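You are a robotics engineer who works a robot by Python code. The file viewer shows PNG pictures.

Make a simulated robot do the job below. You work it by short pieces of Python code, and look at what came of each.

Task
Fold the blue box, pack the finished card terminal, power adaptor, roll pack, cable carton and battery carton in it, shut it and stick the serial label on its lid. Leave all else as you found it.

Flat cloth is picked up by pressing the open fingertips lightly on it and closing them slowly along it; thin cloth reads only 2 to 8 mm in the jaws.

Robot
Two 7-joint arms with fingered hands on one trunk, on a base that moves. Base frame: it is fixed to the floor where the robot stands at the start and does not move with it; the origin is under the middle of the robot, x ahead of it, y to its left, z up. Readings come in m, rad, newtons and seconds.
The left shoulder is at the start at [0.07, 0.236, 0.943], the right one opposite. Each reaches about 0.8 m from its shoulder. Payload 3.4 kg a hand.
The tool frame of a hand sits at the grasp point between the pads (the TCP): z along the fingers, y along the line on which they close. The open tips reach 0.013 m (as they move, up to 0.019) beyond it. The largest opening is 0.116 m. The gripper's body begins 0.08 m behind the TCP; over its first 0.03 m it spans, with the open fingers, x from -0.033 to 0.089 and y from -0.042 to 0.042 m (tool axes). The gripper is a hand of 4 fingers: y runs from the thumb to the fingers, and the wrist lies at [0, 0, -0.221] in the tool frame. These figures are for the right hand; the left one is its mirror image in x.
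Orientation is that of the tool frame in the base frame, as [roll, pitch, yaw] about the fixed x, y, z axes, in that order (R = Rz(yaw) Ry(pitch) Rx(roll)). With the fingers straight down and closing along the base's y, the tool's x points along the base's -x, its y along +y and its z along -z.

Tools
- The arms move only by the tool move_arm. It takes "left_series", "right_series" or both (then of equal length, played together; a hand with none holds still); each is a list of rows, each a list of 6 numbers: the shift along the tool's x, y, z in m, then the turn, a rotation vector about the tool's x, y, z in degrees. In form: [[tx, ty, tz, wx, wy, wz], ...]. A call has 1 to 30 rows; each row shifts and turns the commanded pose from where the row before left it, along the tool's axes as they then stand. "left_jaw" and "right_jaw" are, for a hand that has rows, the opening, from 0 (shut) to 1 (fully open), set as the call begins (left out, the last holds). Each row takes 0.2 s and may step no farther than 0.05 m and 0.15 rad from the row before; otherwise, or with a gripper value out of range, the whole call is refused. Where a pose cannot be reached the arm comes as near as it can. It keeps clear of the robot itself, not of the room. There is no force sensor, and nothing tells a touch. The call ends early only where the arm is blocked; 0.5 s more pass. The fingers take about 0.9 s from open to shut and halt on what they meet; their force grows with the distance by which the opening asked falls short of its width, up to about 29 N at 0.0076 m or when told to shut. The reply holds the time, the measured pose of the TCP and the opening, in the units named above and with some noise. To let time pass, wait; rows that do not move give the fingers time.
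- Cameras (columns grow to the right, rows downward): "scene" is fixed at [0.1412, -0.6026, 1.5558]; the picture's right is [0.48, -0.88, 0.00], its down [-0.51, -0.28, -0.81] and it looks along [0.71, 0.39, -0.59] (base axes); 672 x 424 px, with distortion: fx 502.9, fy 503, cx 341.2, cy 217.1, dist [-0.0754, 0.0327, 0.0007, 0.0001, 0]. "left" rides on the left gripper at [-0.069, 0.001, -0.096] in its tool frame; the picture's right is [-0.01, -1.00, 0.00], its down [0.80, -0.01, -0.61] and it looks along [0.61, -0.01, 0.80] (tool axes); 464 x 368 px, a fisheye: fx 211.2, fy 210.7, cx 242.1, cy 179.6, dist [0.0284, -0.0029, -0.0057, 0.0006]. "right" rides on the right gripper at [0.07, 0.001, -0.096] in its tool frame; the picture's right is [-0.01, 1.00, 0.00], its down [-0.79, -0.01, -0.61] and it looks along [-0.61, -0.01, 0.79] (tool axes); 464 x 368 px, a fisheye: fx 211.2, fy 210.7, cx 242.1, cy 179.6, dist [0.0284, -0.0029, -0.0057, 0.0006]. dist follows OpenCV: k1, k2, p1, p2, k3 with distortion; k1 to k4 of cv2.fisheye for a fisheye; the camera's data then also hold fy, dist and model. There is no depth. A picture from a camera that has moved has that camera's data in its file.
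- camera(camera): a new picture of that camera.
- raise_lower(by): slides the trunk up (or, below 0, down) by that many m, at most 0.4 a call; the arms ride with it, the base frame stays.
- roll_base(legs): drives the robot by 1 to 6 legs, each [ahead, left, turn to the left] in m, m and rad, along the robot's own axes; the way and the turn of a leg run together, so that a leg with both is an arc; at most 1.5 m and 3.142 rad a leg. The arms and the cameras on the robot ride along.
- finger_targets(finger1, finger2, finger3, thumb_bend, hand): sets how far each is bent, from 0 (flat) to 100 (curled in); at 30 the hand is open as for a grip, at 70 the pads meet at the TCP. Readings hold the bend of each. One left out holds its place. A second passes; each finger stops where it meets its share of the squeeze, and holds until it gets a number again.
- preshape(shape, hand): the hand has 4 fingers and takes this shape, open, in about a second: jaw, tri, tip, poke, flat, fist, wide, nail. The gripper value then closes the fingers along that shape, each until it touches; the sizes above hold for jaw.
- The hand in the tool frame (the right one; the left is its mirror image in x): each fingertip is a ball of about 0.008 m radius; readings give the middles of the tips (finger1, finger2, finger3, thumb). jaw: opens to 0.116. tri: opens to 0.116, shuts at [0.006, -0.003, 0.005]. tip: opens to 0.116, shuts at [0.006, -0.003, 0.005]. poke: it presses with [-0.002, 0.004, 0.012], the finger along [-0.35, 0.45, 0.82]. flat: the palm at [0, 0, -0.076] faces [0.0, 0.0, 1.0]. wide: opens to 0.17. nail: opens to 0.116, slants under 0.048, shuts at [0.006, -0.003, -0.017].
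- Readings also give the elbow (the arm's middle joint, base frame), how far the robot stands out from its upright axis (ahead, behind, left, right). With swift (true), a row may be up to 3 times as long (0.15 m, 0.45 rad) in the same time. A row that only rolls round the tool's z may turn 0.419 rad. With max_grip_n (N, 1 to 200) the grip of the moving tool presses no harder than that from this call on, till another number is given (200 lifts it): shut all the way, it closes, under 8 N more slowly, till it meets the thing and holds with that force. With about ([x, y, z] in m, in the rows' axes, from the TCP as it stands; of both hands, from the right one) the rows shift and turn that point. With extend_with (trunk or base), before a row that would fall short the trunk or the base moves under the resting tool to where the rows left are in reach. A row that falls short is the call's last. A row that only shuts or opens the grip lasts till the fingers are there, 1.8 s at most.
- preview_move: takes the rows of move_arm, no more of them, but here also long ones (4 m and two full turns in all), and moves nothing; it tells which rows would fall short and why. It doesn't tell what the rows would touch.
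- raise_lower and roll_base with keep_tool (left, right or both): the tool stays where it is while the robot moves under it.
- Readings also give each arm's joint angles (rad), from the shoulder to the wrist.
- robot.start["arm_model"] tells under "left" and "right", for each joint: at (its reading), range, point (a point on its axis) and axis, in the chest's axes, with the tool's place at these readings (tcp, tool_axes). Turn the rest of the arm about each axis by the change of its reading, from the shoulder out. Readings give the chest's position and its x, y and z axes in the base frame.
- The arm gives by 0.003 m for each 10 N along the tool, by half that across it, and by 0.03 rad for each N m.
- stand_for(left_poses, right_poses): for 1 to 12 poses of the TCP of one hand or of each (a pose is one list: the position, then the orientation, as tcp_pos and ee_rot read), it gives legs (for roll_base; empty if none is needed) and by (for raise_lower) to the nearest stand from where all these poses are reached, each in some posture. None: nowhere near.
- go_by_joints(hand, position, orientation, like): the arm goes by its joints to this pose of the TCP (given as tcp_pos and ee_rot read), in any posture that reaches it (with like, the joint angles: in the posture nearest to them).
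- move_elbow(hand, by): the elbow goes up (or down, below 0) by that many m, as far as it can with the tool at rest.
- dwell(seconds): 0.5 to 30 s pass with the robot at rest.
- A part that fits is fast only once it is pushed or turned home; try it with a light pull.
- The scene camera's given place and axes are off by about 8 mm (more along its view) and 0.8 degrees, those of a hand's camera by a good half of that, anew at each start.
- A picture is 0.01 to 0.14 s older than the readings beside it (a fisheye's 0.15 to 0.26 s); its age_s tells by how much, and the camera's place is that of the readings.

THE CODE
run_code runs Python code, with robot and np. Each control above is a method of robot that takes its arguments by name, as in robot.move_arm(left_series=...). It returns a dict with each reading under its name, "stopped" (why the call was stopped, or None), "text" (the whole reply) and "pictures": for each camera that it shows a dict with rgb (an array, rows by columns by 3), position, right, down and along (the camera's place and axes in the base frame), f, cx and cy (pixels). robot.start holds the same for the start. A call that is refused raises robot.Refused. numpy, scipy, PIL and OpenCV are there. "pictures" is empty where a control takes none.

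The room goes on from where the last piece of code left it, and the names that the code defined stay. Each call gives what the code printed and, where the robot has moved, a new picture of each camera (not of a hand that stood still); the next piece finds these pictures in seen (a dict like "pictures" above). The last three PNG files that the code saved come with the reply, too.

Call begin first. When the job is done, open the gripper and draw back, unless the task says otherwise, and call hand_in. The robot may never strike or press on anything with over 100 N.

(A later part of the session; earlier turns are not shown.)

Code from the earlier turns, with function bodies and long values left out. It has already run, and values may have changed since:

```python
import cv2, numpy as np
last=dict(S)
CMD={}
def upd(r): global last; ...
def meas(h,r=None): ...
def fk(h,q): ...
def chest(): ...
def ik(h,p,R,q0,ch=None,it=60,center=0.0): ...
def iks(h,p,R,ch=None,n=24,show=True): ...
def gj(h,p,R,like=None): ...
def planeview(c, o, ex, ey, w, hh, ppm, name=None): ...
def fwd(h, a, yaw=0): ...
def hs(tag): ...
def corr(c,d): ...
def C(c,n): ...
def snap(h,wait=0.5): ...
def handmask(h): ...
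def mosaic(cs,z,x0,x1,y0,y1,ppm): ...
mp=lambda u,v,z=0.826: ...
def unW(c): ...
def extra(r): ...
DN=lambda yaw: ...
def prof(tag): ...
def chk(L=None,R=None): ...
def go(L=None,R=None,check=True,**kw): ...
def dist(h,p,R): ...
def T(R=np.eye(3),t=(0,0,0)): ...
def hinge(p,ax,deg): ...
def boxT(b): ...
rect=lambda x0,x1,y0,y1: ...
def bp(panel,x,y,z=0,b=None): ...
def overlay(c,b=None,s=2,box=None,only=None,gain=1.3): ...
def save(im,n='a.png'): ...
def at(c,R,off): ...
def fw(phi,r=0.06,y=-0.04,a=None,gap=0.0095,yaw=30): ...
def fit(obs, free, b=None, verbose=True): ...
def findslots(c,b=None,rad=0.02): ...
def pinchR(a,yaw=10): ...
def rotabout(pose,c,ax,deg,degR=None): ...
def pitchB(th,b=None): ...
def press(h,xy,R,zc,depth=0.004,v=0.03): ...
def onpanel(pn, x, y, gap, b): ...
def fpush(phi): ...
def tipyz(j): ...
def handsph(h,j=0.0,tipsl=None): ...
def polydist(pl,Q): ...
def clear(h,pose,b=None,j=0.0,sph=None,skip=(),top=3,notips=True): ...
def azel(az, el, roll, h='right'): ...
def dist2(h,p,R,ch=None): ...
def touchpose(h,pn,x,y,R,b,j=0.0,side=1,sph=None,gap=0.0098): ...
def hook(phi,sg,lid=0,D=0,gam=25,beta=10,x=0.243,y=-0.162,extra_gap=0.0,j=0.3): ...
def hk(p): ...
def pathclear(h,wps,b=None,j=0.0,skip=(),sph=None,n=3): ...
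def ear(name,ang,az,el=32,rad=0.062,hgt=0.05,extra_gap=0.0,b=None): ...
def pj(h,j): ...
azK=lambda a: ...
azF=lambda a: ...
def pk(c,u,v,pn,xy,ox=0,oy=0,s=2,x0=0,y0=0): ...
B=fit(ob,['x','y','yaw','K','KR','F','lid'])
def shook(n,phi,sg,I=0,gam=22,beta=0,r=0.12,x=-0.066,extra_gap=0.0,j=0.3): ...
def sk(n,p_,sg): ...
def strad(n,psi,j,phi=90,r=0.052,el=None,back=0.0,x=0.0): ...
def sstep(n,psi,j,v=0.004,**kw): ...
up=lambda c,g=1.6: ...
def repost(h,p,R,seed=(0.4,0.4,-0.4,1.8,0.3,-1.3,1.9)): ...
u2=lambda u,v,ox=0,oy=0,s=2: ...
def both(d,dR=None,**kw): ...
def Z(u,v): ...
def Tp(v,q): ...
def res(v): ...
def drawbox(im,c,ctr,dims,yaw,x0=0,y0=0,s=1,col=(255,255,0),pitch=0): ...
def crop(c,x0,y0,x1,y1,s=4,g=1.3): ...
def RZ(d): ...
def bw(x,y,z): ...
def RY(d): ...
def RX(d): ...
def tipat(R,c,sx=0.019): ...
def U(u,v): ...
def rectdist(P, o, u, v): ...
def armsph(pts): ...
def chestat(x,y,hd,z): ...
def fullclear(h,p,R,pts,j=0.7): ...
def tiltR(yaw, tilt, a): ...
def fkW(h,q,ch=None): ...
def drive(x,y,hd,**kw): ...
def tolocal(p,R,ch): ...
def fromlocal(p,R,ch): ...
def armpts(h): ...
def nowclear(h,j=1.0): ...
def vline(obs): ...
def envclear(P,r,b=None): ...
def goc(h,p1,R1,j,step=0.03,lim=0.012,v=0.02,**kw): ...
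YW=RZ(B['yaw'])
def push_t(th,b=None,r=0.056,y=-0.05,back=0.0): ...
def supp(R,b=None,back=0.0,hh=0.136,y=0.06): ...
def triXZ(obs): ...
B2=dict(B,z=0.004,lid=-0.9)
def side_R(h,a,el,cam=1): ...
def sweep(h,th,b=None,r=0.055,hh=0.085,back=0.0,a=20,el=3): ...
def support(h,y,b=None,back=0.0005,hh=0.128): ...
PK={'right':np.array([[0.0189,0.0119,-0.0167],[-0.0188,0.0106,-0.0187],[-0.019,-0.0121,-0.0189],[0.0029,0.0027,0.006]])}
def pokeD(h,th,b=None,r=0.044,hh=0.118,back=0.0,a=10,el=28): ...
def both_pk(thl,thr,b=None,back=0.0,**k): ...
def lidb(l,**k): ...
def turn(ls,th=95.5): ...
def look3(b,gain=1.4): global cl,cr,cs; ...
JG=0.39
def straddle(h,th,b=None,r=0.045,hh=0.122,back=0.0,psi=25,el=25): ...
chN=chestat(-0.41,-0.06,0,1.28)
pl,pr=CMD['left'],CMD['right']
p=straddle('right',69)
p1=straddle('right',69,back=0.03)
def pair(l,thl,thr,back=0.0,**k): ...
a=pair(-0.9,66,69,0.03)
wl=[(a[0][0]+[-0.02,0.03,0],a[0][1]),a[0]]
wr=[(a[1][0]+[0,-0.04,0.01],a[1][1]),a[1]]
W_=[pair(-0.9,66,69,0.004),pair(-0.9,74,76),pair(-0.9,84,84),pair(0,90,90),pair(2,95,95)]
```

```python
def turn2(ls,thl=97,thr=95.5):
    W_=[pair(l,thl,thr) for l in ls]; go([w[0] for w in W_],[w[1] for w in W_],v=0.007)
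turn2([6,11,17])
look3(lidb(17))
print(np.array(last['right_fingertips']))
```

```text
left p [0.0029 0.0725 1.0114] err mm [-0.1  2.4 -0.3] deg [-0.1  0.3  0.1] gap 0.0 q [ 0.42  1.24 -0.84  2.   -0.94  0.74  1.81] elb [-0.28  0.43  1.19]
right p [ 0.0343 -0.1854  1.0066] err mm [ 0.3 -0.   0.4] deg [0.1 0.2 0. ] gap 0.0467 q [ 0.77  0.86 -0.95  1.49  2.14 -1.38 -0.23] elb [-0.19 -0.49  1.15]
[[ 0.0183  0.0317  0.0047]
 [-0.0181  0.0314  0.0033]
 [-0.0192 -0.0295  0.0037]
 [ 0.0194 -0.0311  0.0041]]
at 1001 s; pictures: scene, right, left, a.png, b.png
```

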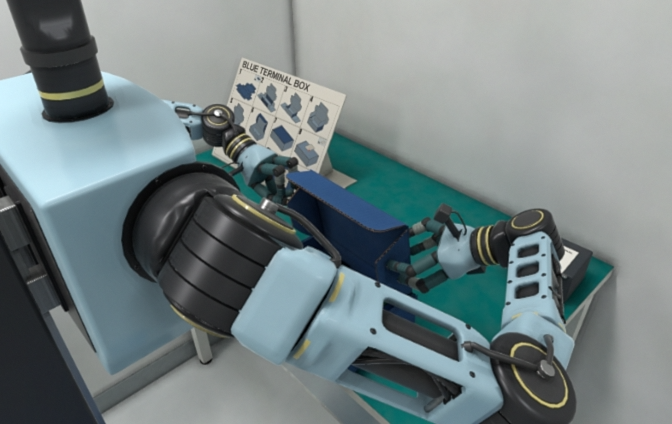

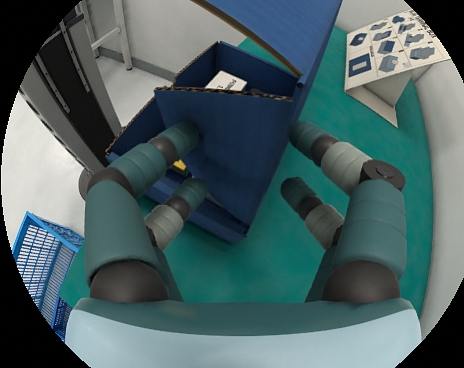

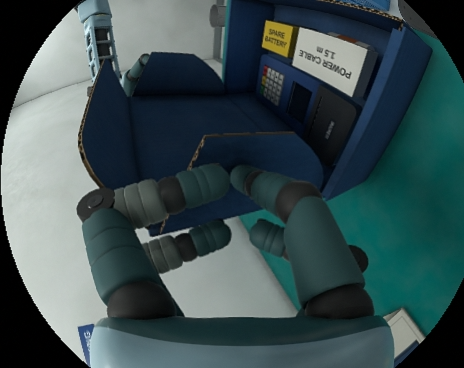

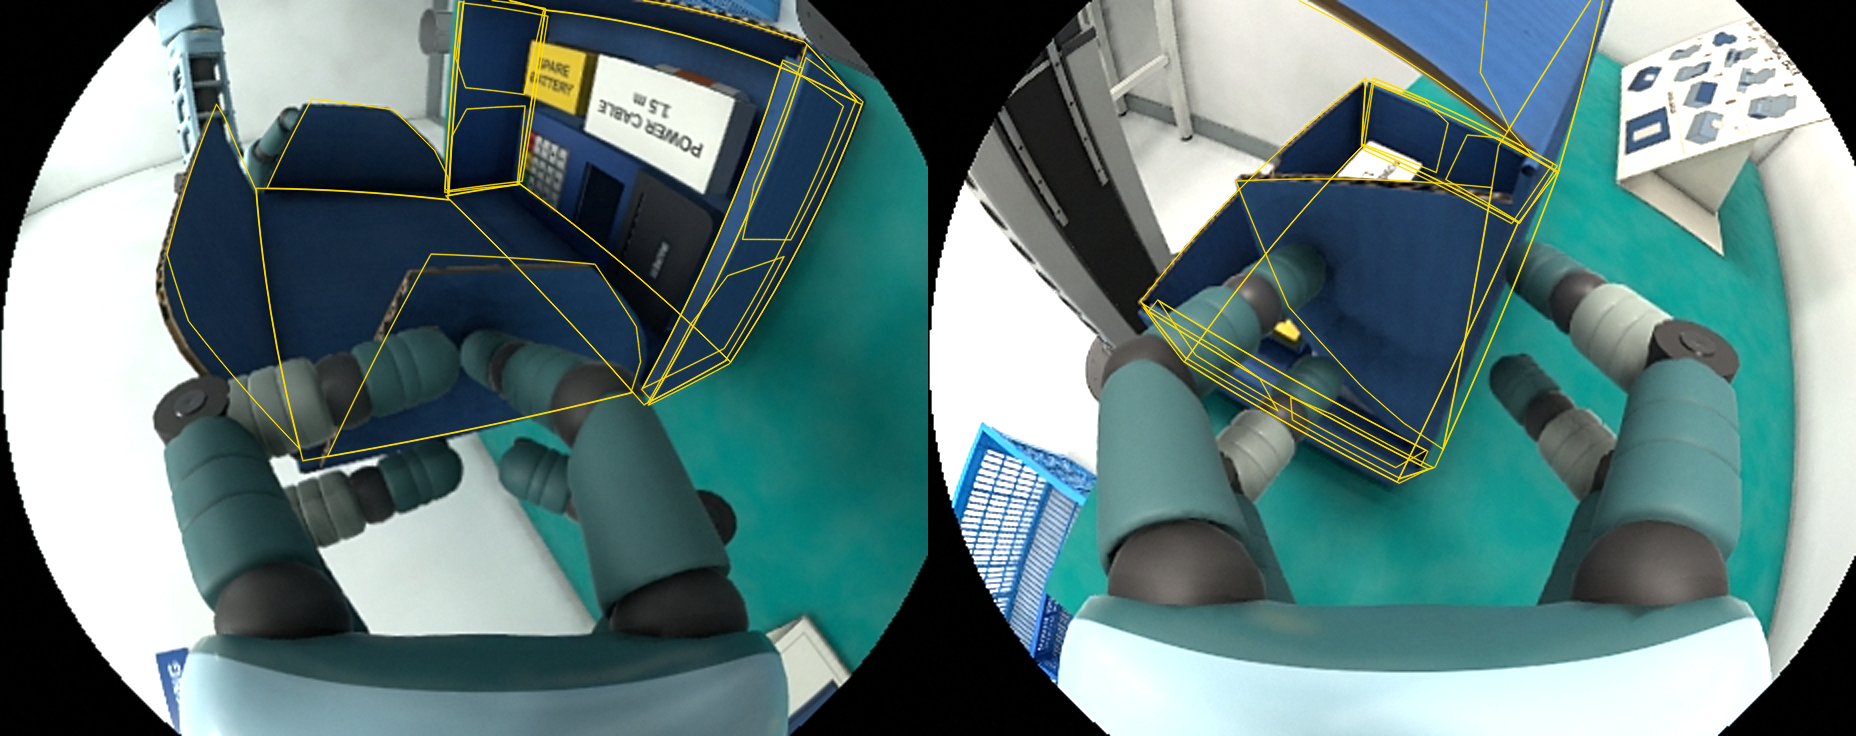

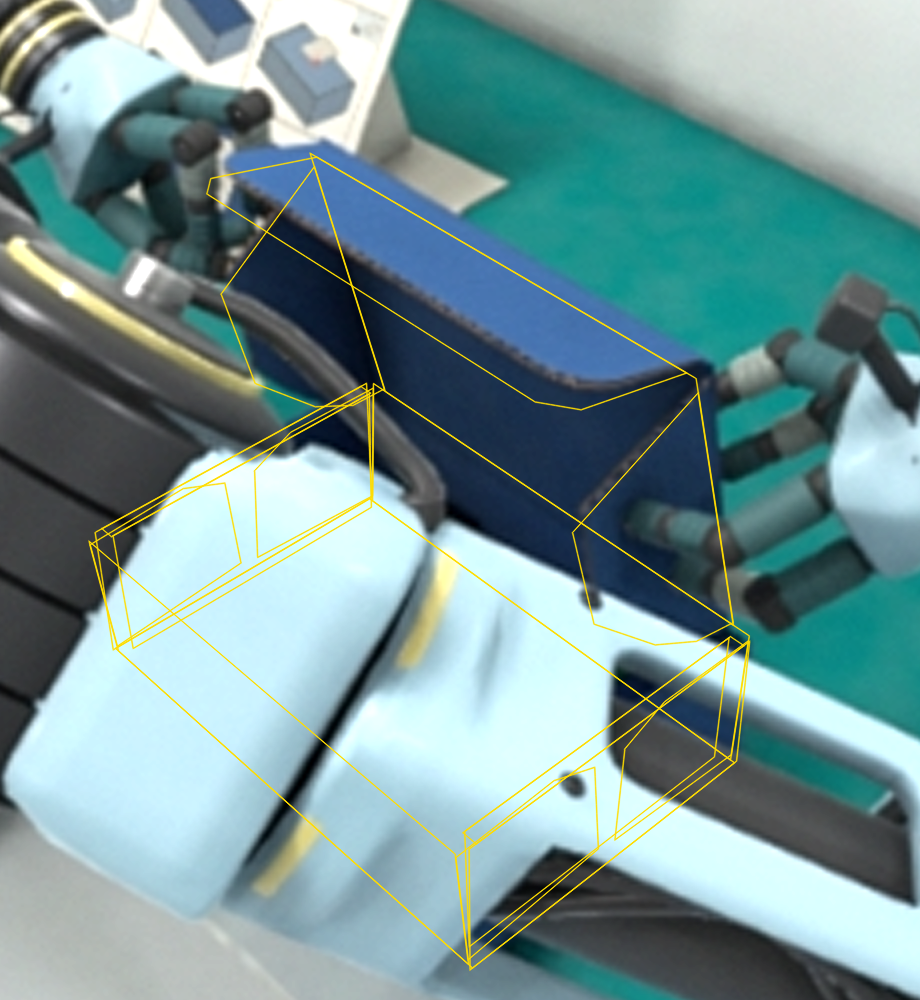

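```python
B2['K']=90.5
turn2([15,20,25,30,36])
look3(lidb(35))
print(np.array(last['right_fingertips']))
```

```text
left p [-0.0364  0.0721  0.9758] err mm [-0.3  1.5 -0.6] deg [-0.1  0.3  0.1] gap 0.0 q [ 0.28  1.3  -0.86  2.06 -0.89  0.63  1.66] elb [-0.29  0.43  1.2 ]
right p [-0.0067 -0.1842  0.9845] err mm [-0.5  0.7  0.7] deg [0.  0.1 0.1] gap 0.0457 q [ 0.52  1.1  -0.87  1.88  2.03 -1.   -0.48] elb [-0.25 -0.53  1.17]
[[ 0.019   0.0307  0.0049]
 [-0.0181  0.0314  0.0033]
 [-0.0192 -0.0295  0.0037]
 [ 0.0179 -0.0311  0.0045]]
at 1005 s; pictures: scene, right, left, a.png, b.png
```

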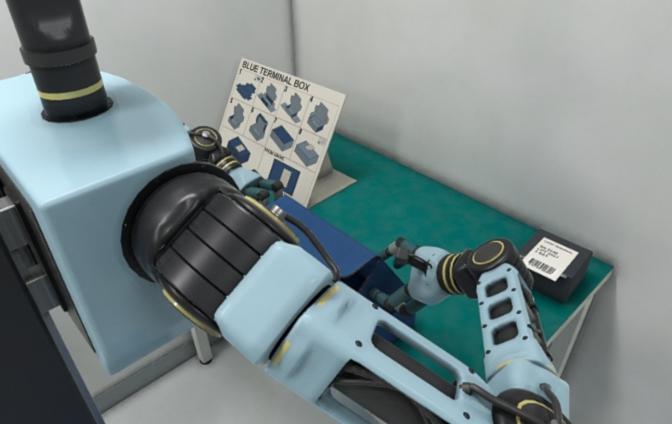

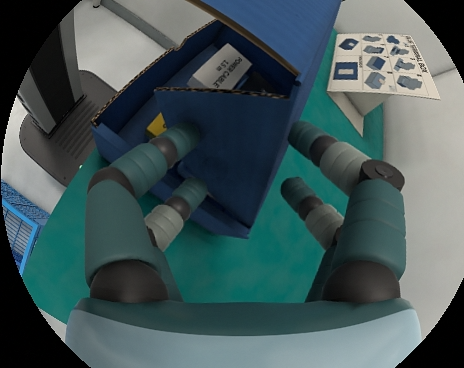

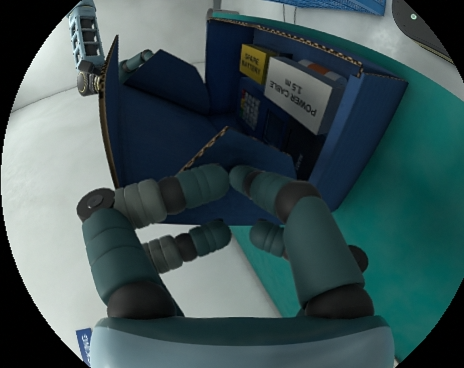

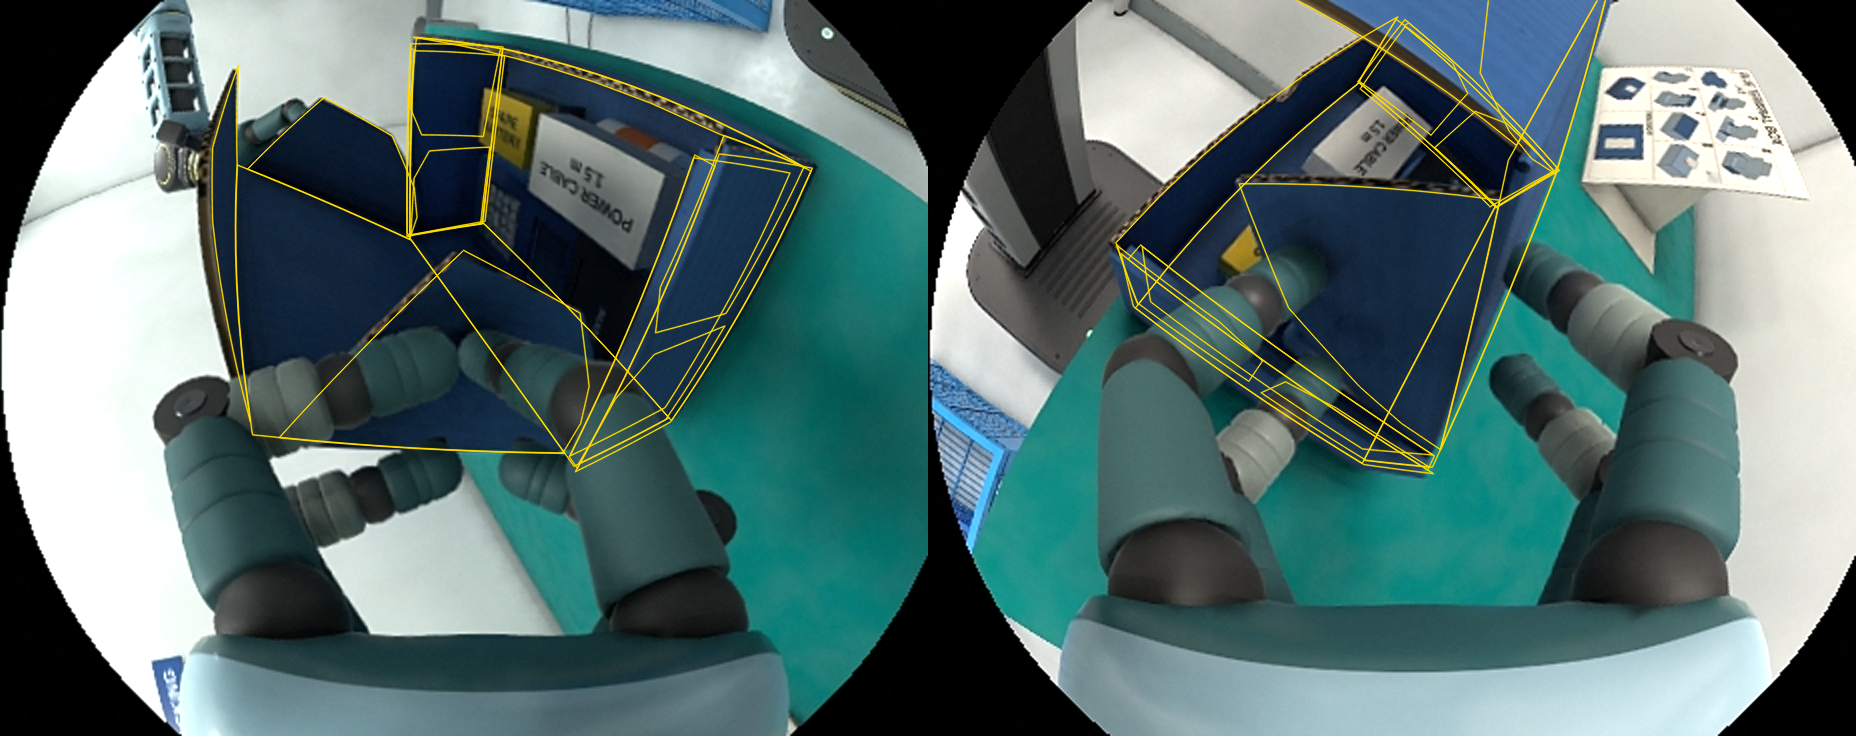

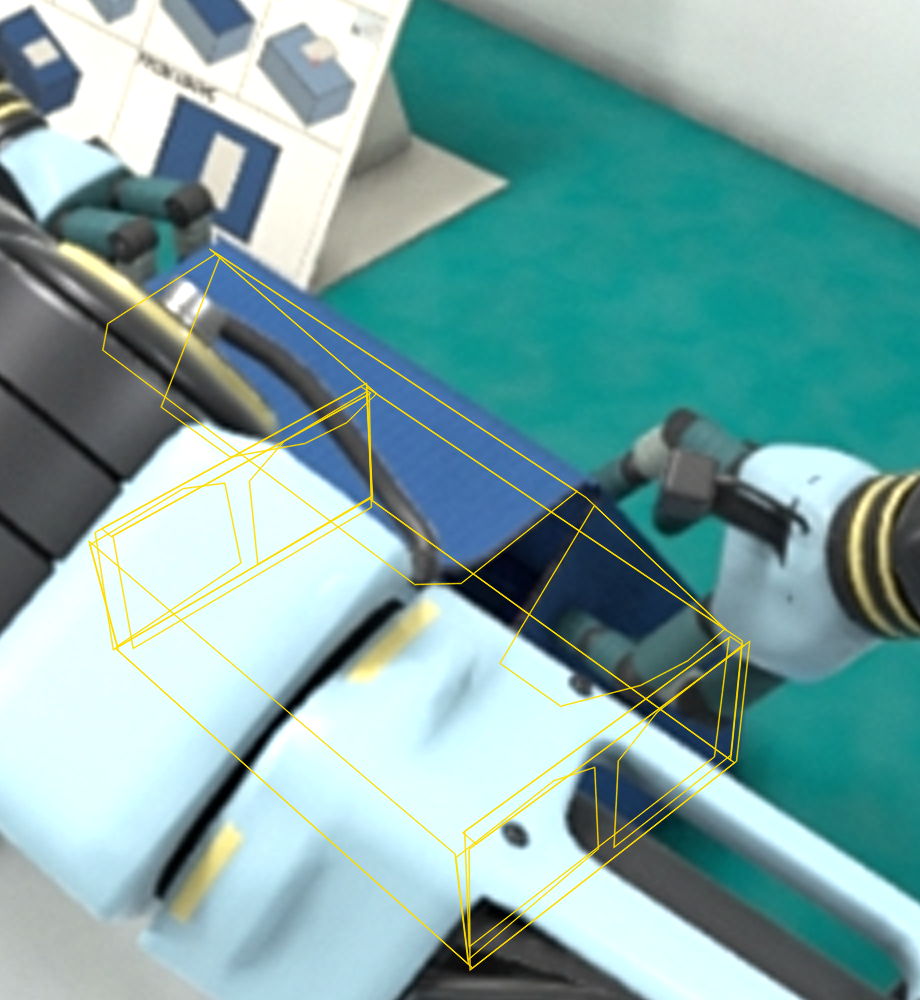

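```python
for l in (48,56):
    a=pair(l,97,95.5); b=lidb(l)
    print(l,clear('left',a[0],b,sph=handsph('left',tipsl=PK['left']),skip=('DL',),top=3),clear('right',a[1],b,j=JG,skip=('DR','lid'),top=3))
turn2([41,46,51,56])
look3(lidb(55),gain=1.8)
print(np.array(last['right_fingertips']))
```

```text
48 [(8.9, 'lid', 'prox'), (9.6, 'tuck', 'prox'), (12.1, 'DL', 'dist')] [(11.6, 'lid', 'dist'), (13.9, 'DR', 'dist'), (20.5, 'SR', 'tip')]
56 [(4.6, 'lid', 'prox'), (9.1, 'DL', 'prox'), (9.2, 'tuck', 'prox')] [(8.2, 'SR', 'tip'), (8.2, 'GR', 'tip'), (11.6, 'lid', 'dist')]
left p [-0.0546  0.073   0.9346] err mm [-1.7  2.3 -1.4] deg [-0.2  0.3  0.1] gap 0.0 q [ 0.19  1.25 -0.88  2.   -0.87  0.6   1.52] elb [-0.3   0.43  1.18]
right p [-0.0281 -0.1853  0.9556] err mm [ 0.3 -0.6  1.9] deg [-0.  -0.1 -0.2] gap 0.0452 q [ 0.27  1.23 -0.84  2.05  1.98 -0.64 -0.82] elb [-0.29 -0.55  1.18]
[[ 0.0192  0.0298  0.004 ]
 [-0.0181  0.0314  0.0033]
 [-0.0192 -0.0295  0.0037]
 [ 0.0186 -0.0306  0.0047]]
at 1007 s; pictures: scene, right, left, a.png, b.png
```

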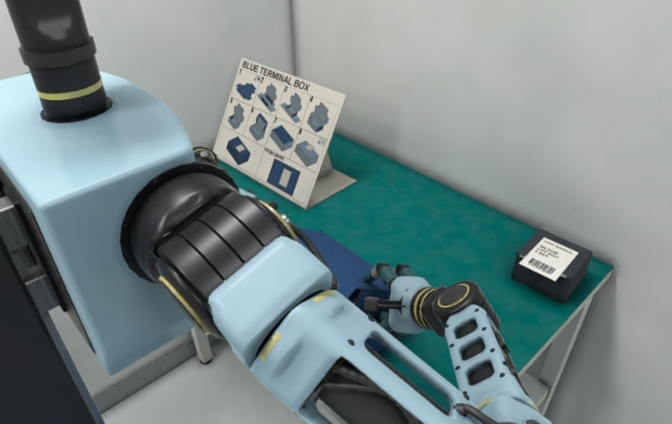

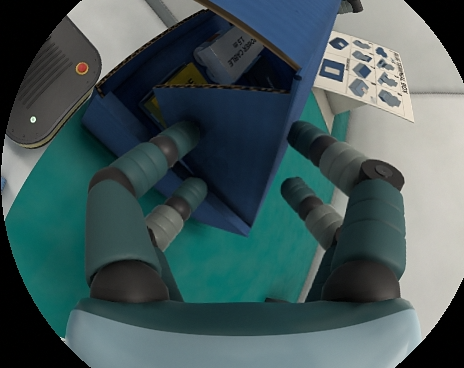

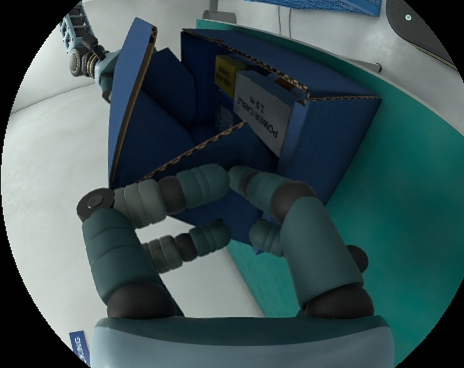

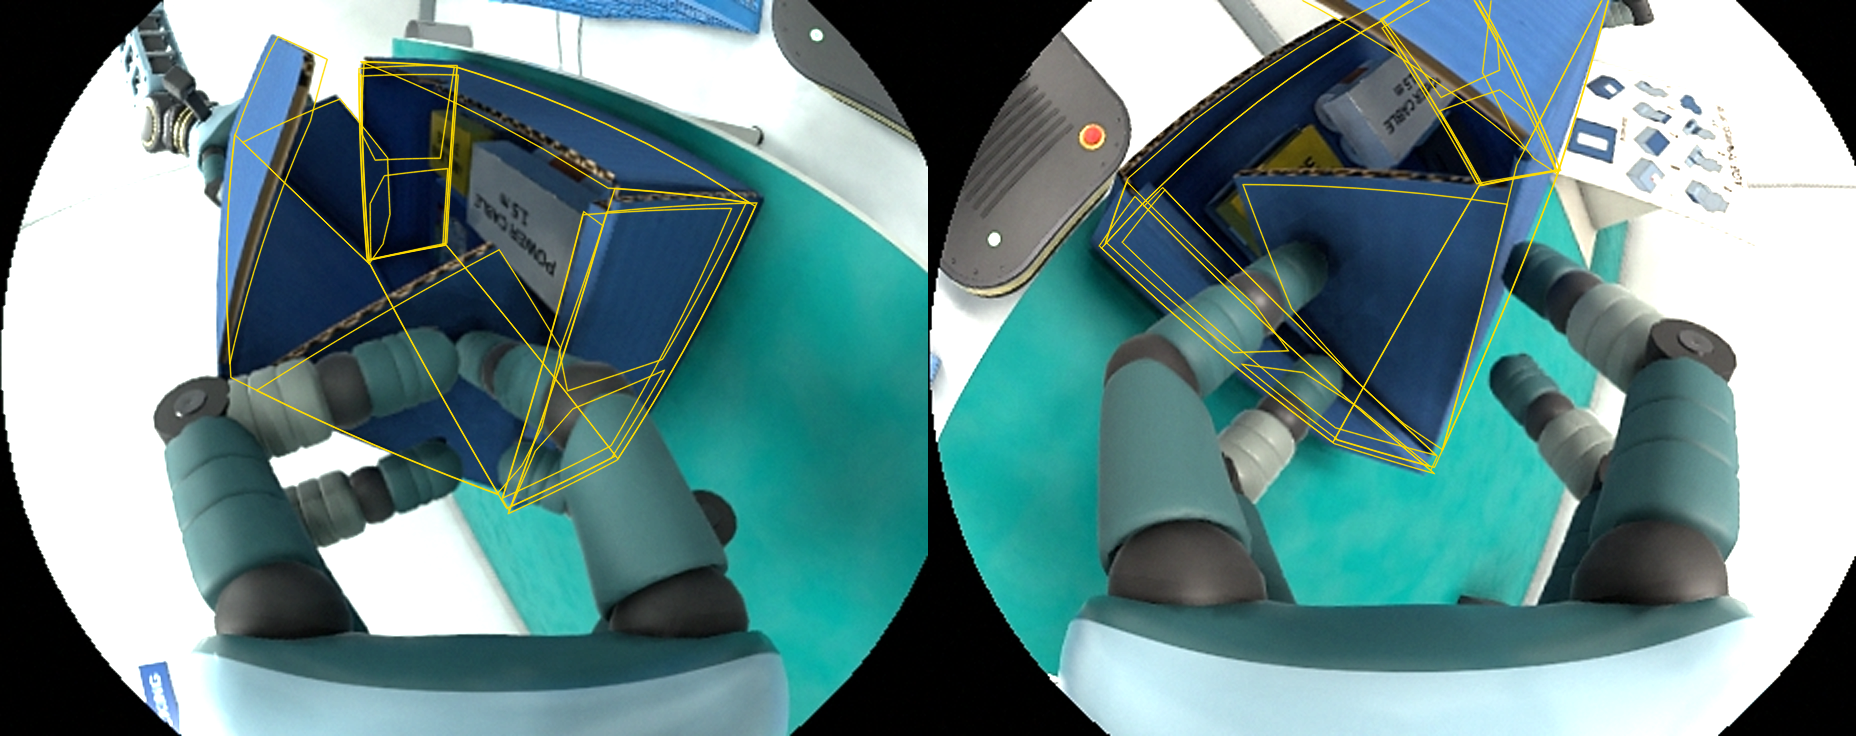

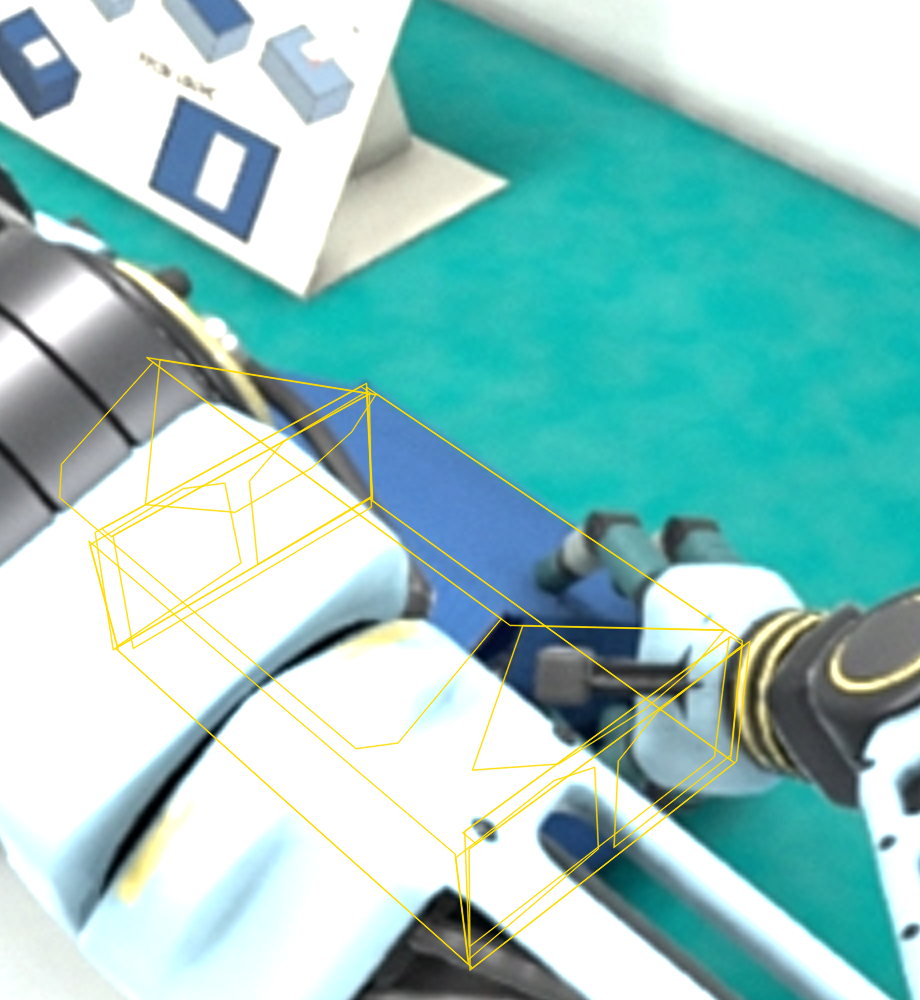

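```python
pl=CMD['left']
go(L=[(pl[0]+[0,0.012,0.002],pl[1]),(pl[0]+[0,0.06,0.02],pl[1])],v=0.008)
def stro(l,out=0.008): 
    p=straddle('right',95.5,lidb(l)); return (p[0]+[0,-out,0],p[1])
go(R=[stro(56)],v=0.004)
c0=snap('left',1.0)
go(R=[stro(52),stro(47)],v=0.004)
c1=snap('left',2.0); cr=snap('right',0)
b=lidb(54,DL=89,DR=89)
save(np.hstack([overlay(c0,b,gain=1.6),overlay(c1,b,gain=1.6)]),'a.png'); save(up(cr,1.6),'b.png')
```

```text
left p [-0.0549  0.1305  0.9546] err mm [-1.9 -0.2 -1.4] deg [-0.   0.3  0.1] gap 0.0 q [ 0.1   1.42 -0.77  1.97 -0.6   0.71  1.3 ] elb [-0.31  0.44  1.22]
right p [-0.0265 -0.1933  0.9546] err mm [ 1.8 -0.6  0.9] deg [-0.   0.  -0.1] gap 0.0457 q [ 0.26  1.25 -0.82  2.04  2.01 -0.64 -0.86] elb [-0.29 -0.55  1.18]
right p [-0.0201 -0.1932  0.9682] err mm [-0.5 -0.4 -0. ] deg [-0.1 -0.3 -0.2] gap 0.0455 q [ 0.36  1.2  -0.83  1.99  2.01 -0.81 -0.68] elb [-0.27 -0.54  1.18]
at 1015 s; pictures: scene, right, left, a.png, b.png
```

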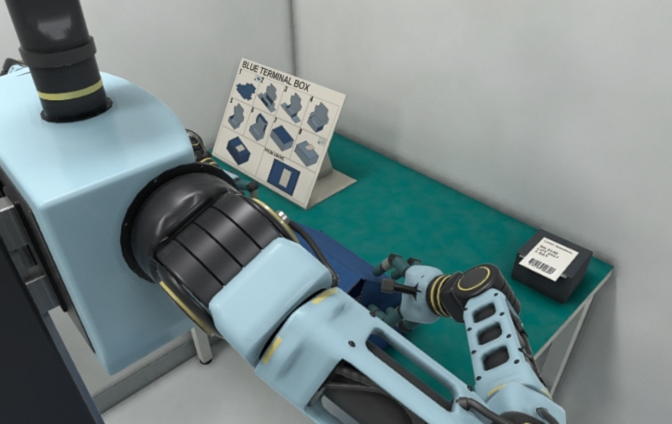

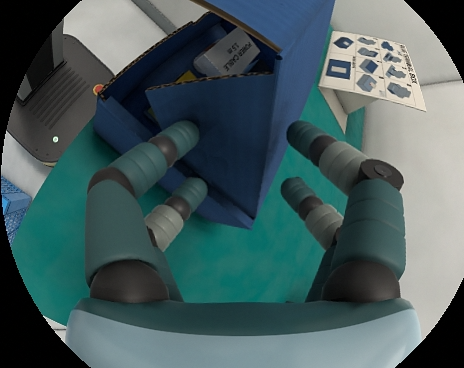

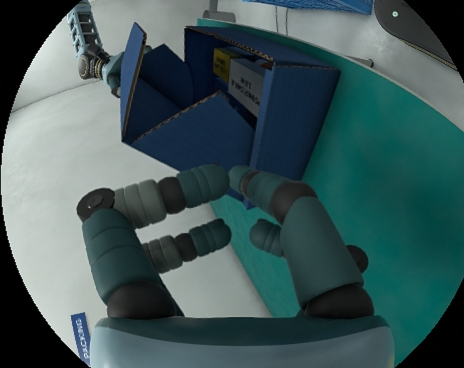

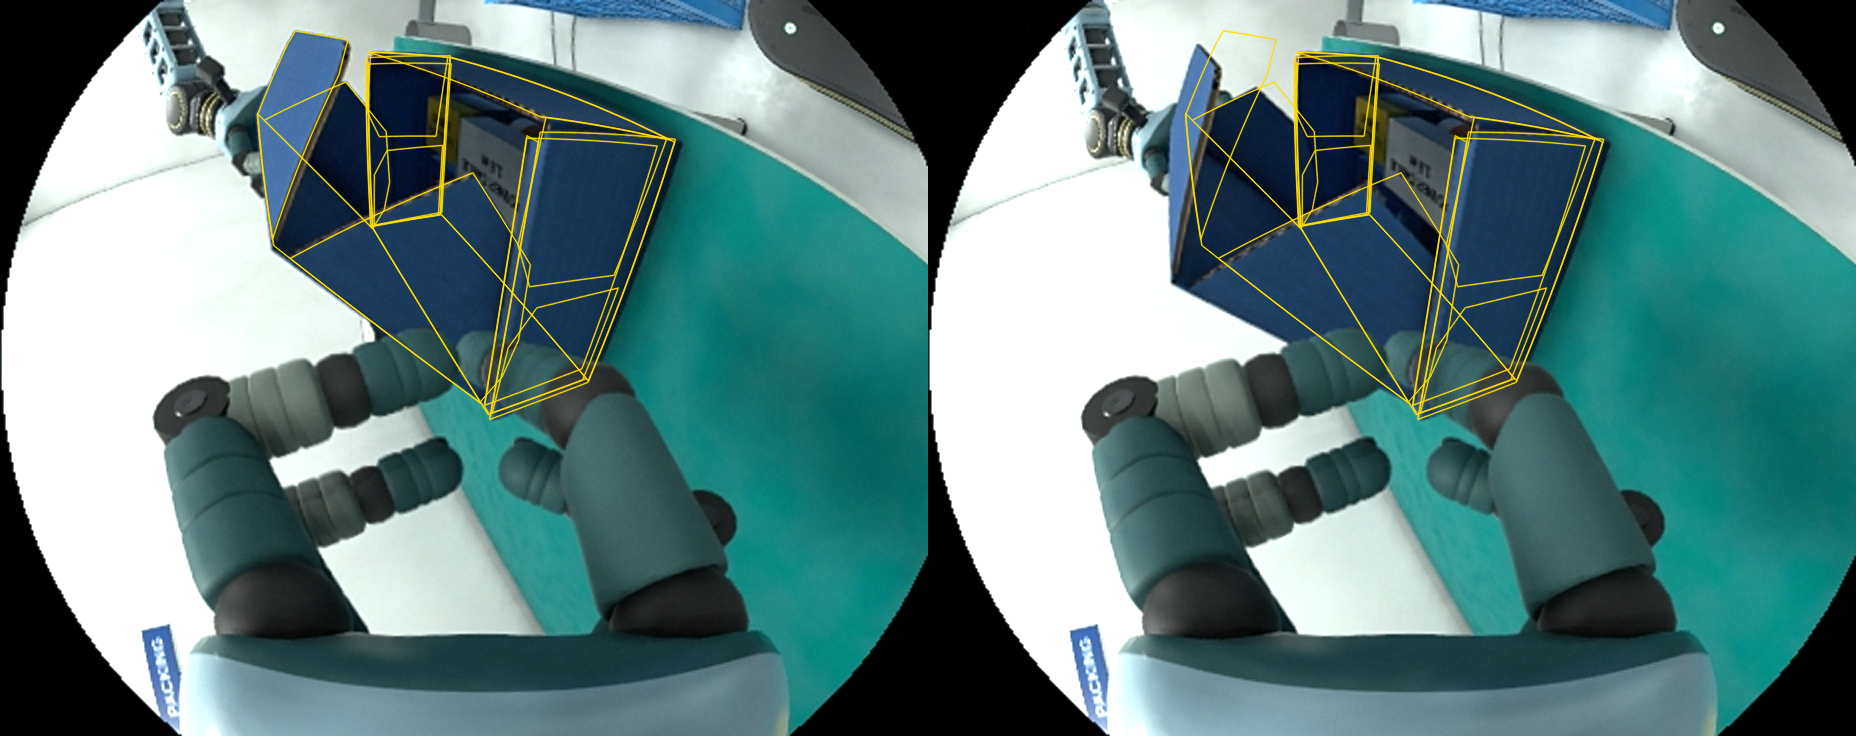

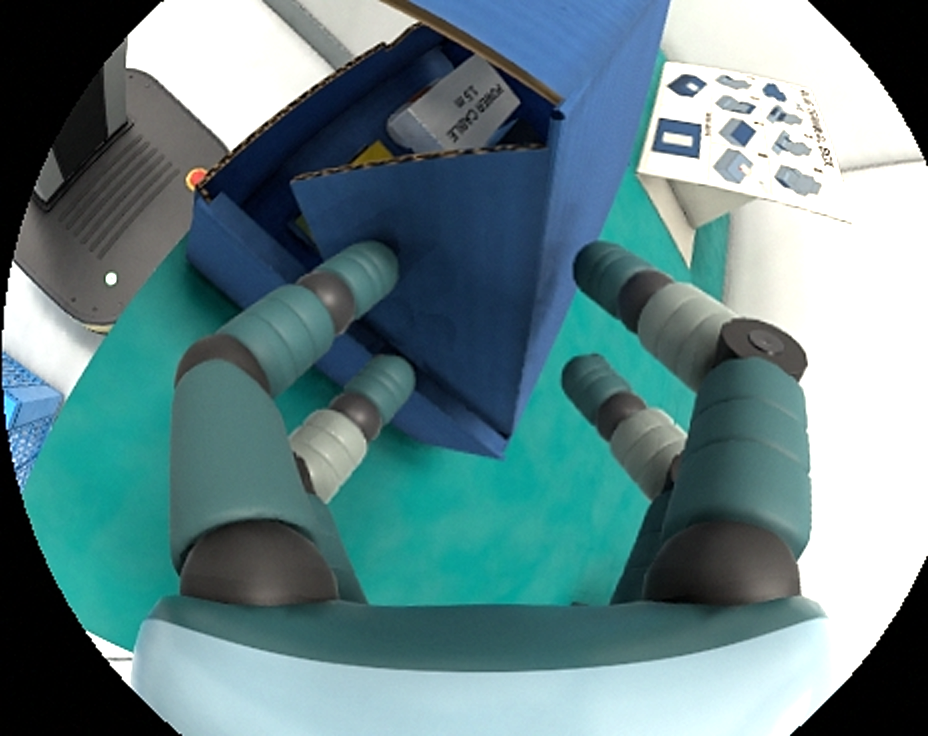

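```python
go(R=[stro(52),stro(56)],v=0.004)
pl=CMD['left']
go(L=[(pl[0]+[0.03,0.06,0.06],pl[1])],v=0.02)
upd(robot.preshape(shape='jaw',hand='left')); pj('left',1.0)
B2.update(DL=89,DR=89,lid=54,x=B['x']-0.001)
def tuckpose(l,th,cam=1,r=0.048,dh=0.025,back=0.0,y=0.0,b=None):
    b=dict(b or B2,lid=l,tuck=th)
    A=onpanel('lid',0.3325-dh,y,0.0094+back,b); F_=onpanel('tuck',0.3325+r,y,0.0094+back,b)
    d=np.linalg.norm(A-F_); c=(A-F_)/d; Yb=YW[:,1]; z=np.cross(c,Yb); z*=np.sign(-z[2])
    yv=c*cam; R=np.column_stack([np.cross(yv,z),yv,z])
    return ((A+F_)/2-0.0045*z,R),(d/2-0.007)/0.059
chN=chestat(-0.53,-0.06,0,1.28)
for cam in (1,-1):
    for l,th in ((55,60),(55,100),(69,100)):
        p,j=tuckpose(l,th,cam); print(cam,l,th,p[0],p[1][:,2],'camdir',-p[1][:,0],round(j,3),clear('left',p,dict(B2,lid=l,tuck=th),j=j,top=4))
        iks('left',*p,chN,n=8)
```

```text
right p [-0.0274 -0.1926  0.9549] err mm [0.9 0.1 1.2] deg [-0.1  0.2 -0.3] gap 0.0467 q [ 0.25  1.24 -0.81  2.04  2.01 -0.65 -0.85] elb [-0.29 -0.55  1.18]
left p [-0.023   0.1924  1.0138] err mm [-0.   1.7 -2.2] deg [-0.1  0.3 -0.1] gap 0.0 q [ 0.16  1.57 -0.68  1.88 -0.44  0.92  1.3 ] elb [-0.31  0.45  1.27]
1 55 60 [-0.0808 -0.0598  0.9961] [ 0.0784 -0.0008 -0.9969] camdir [-0.0105 -0.9999  0.    ] 0.504 [(-0.0, 'tuck', 'tip'), (0.0, 'lid', 'tip'), (74.5, 'F', 'tip'), (92.9, 'DR', 'cam')]
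   left [ 1.57  0.28 -1.76  1.63 -1.66  1.36 -1.79] margin 0.65 elbow [-0.19  0.22  1.27]
   left [ 1.43  0.3  -1.61  1.63  1.36 -1.48  1.34] margin 0.53 elbow [-0.19  0.23  1.24]
1 55 100 [-0.0734 -0.0599  0.9816] [ 0.5229 -0.0055 -0.8524] camdir [-0.0105 -0.9999  0.    ] 0.422 [(-0.0, 'tuck', 'tip'), (0.0, 'lid', 'tip'), (47.5, 'F', 'tip'), (78.8, 'cable', 'tip')]
   left [ 1.3   0.35 -1.68  1.93  0.72 -1.5   1.64] margin 0.50 elbow [-0.21  0.24  1.21]
1 69 100 [-0.0874 -0.0598  0.9451] [ 0.7136 -0.0075 -0.7005] camdir [-0.0105 -0.9999  0.    ] 0.422 [(-0.0, 'tuck', 'tip'), (0.0, 'lid', 'tip'), (4.8, 'F', 'tip'), (43.0, 'cable', 'tip')]
   left [ 0.08  0.07 -0.89  1.98 -0.49 -1.44  0.83] margin 0.47 elbow [-0.42  0.17  1.01]
   left [ 1.6   0.12 -2.2   1.98 -2.57  1.38 -0.94] margin 0.29 elbow [-0.19  0.19  1.27]
-1 55 60 [-0.0808 -0.0598  0.9961] [ 0.0784 -0.0008 -0.9969] camdir [ 0.0105  0.9999 -0.    ] 0.504 [(-0.0, 'tuck', 'tip'), (0.0, 'lid', 'tip'), (74.5, 'F', 'tip'), (92.9, 'DL', 'cam')]
   left [ 1.56  0.28 -1.75  1.63 -1.67  1.37  1.35] margin 0.63 elbow [-0.19  0.23  1.27]
   left [ 1.48  0.29 -1.67  1.63  1.4  -1.44 -1.8 ] margin 0.57 elbow [-0.19  0.23  1.25]
-1 55 100 [-0.0734 -0.0599  0.9816] [ 0.5229 -0.0055 -0.8524] camdir [ 0.0105  0.9999 -0.    ] 0.422 [(-0.0, 'tuck', 'tip'), (0.0, 'lid', 'tip'), (47.5, 'F', 'tip'), (78.8, 'cable', 'tip')]
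   left [ 1.55  0.3  -1.9   1.93 -2.28  1.35  1.79] margin 0.58 elbow [-0.19  0.23  1.26]
   left [ 1.37  0.34 -1.74  1.93  0.76 -1.47 -1.46] margin 0.54 elbow [-0.2   0.24  1.22]
   left [ 0.05 -0.33 -0.6   1.93  2.61  1.64  0.38] margin 0.07 elbow [-0.43  0.07  1.03]
-1 69 100 [-0.0874 -0.0598  0.9451] [ 0.7136 -0.0075 -0.7005] camdir [ 0.0105  0.9999 -0.    ] 0.422 [(-0.0, 'tuck', 'tip'), (0.0, 'lid', 'tip'), (4.8, 'F', 'tip'), (43.0, 'cable', 'tip')]
   left [ 0.88  0.36 -1.57  1.98  0.08 -1.6  -1.57] margin 0.40 elbow [-0.26  0.25  1.11]
   left [ 1.51  0.18 -2.12  1.98 -2.63  1.43  2.12] margin 0.23 elbow [-0.19  0.2   1.25]
at 1019 s; pictures: scene, right, left
```

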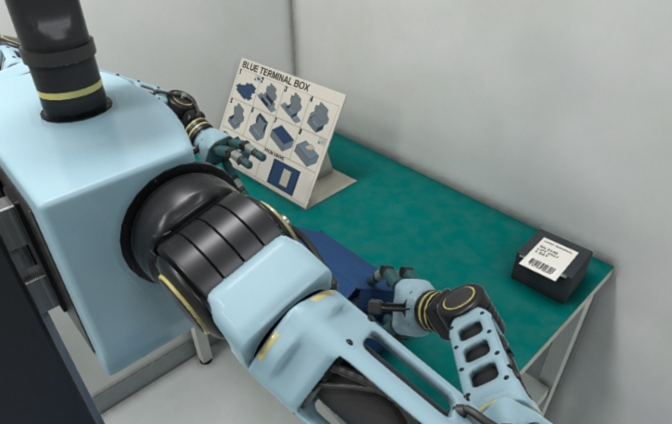

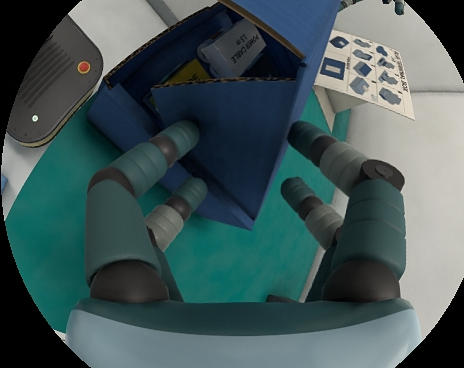

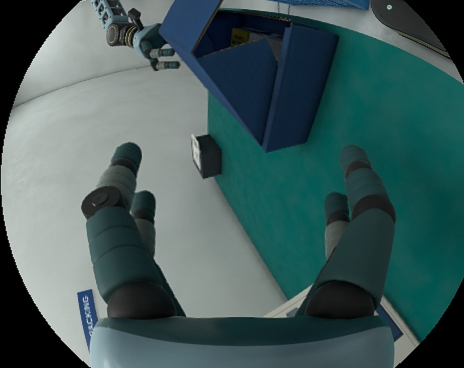

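```python
JT=0.46; DT=2*tipyz(JT)[0]
from scipy.optimize import brentq
def tpose(l,th,back=0.0,r=0.049,b=None):
    f=lambda dh: tuckpose(l,th,-1,r,dh,0,0,b)[1]-JT
    dh=brentq(f,0.0,0.08); p,j=tuckpose(l,th,-1,r,dh,0,0,b)
    return (p[0]-p[1][:,2]*back,p[1])
keep=CMD['right']
drive(-0.53,-0.06,0,keep_tool='right')
print(meas('right')[0]-keep[0])
go(R=[keep],v=0.004)
p0=tpose(54,60,back=0.04)
wl=[((-0.12,0.12,1.09),azel(-80,60,60,'left')),(p0[0]+[0,0.02,0.03],p0[1]),p0]
print(CMD['left'][1][:,0],[w[1][:,0].round(2) for w in wl])
print(chk(L=wl),pathclear('left',wl,B2,j=JT))
wl=[(p0[0]+[-0.02,0.1,0.04],p0[1]),(p0[0]+[0,0.02,0.03],p0[1]),p0]
print(chk(L=wl),pathclear('left',wl,B2,j=JT))
```

```text
base (array([-0.5279, -0.0587]), 0.0010000000000000009)
[0.0004 0.0007 0.0015]
right p [-0.0277 -0.1928  0.9527] err mm [ 0.6 -0.1 -1. ] deg [-0.2  0.2 -0.2] gap 0.0456 q [ 0.57  0.89 -0.85  1.56  1.94 -0.93 -0.85] elb [-0.34 -0.5   1.13]
[ 0.9866  0.1633 -0.005 ] [array([ 0.78,  0.58, -0.25]), array([-0.01, -1.  , -0.  ]), array([-0.01, -1.  , -0.  ])]
[] [(30.4, 'lid', 'tip', 0.98), (30.4, 'tuck', 'tip', 0.98), (62.4, 'DL', 'tip', 0.56)]
[] [(30.4, 'lid', 'tip', 0.97), (30.4, 'tuck', 'tip', 0.97), (54.1, 'DL', 'tip', 0.44)]
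at 1023 s; pictures: scene, left
```

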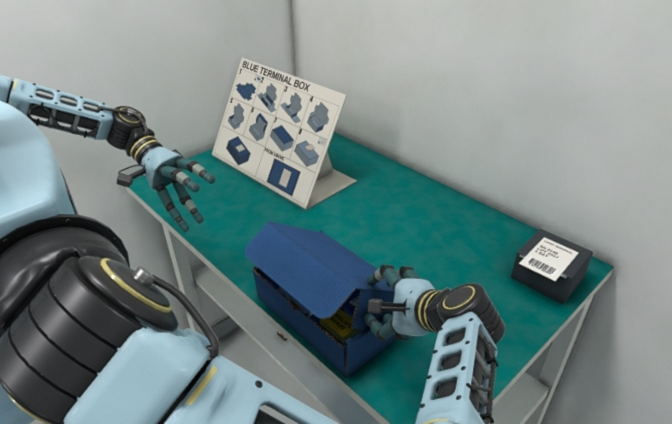

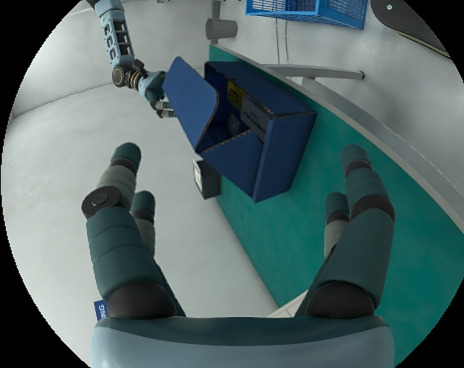

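```python
cs0=C(seen['scene'],'scene'); cl0=snap('left',0.5)
go(L=wl,v=0.025,w=0.11,lj=JT)
B2['tuck']=62
cl=snap('left',0.5)
save(np.hstack([overlay(cl0,B2,gain=1.5),overlay(cl,B2,gain=1.5)]),'a.png'); save(overlay(cs0,dict(B2,z=0.002),s=5,box=(230,200,430,385),gain=1.5),'b.png')
```

```text
left p [-0.0889 -0.0616  1.0387] err mm [ 0.2 -1.9 -1.7] deg [ 0.   0.2 -0.2] gap 0.0529 q [ 1.29  0.31 -1.37  1.77 -1.96  1.71  1.38] elb [-0.2   0.23  1.22]
at 1031 s; pictures: scene, left, a.png, b.png
```

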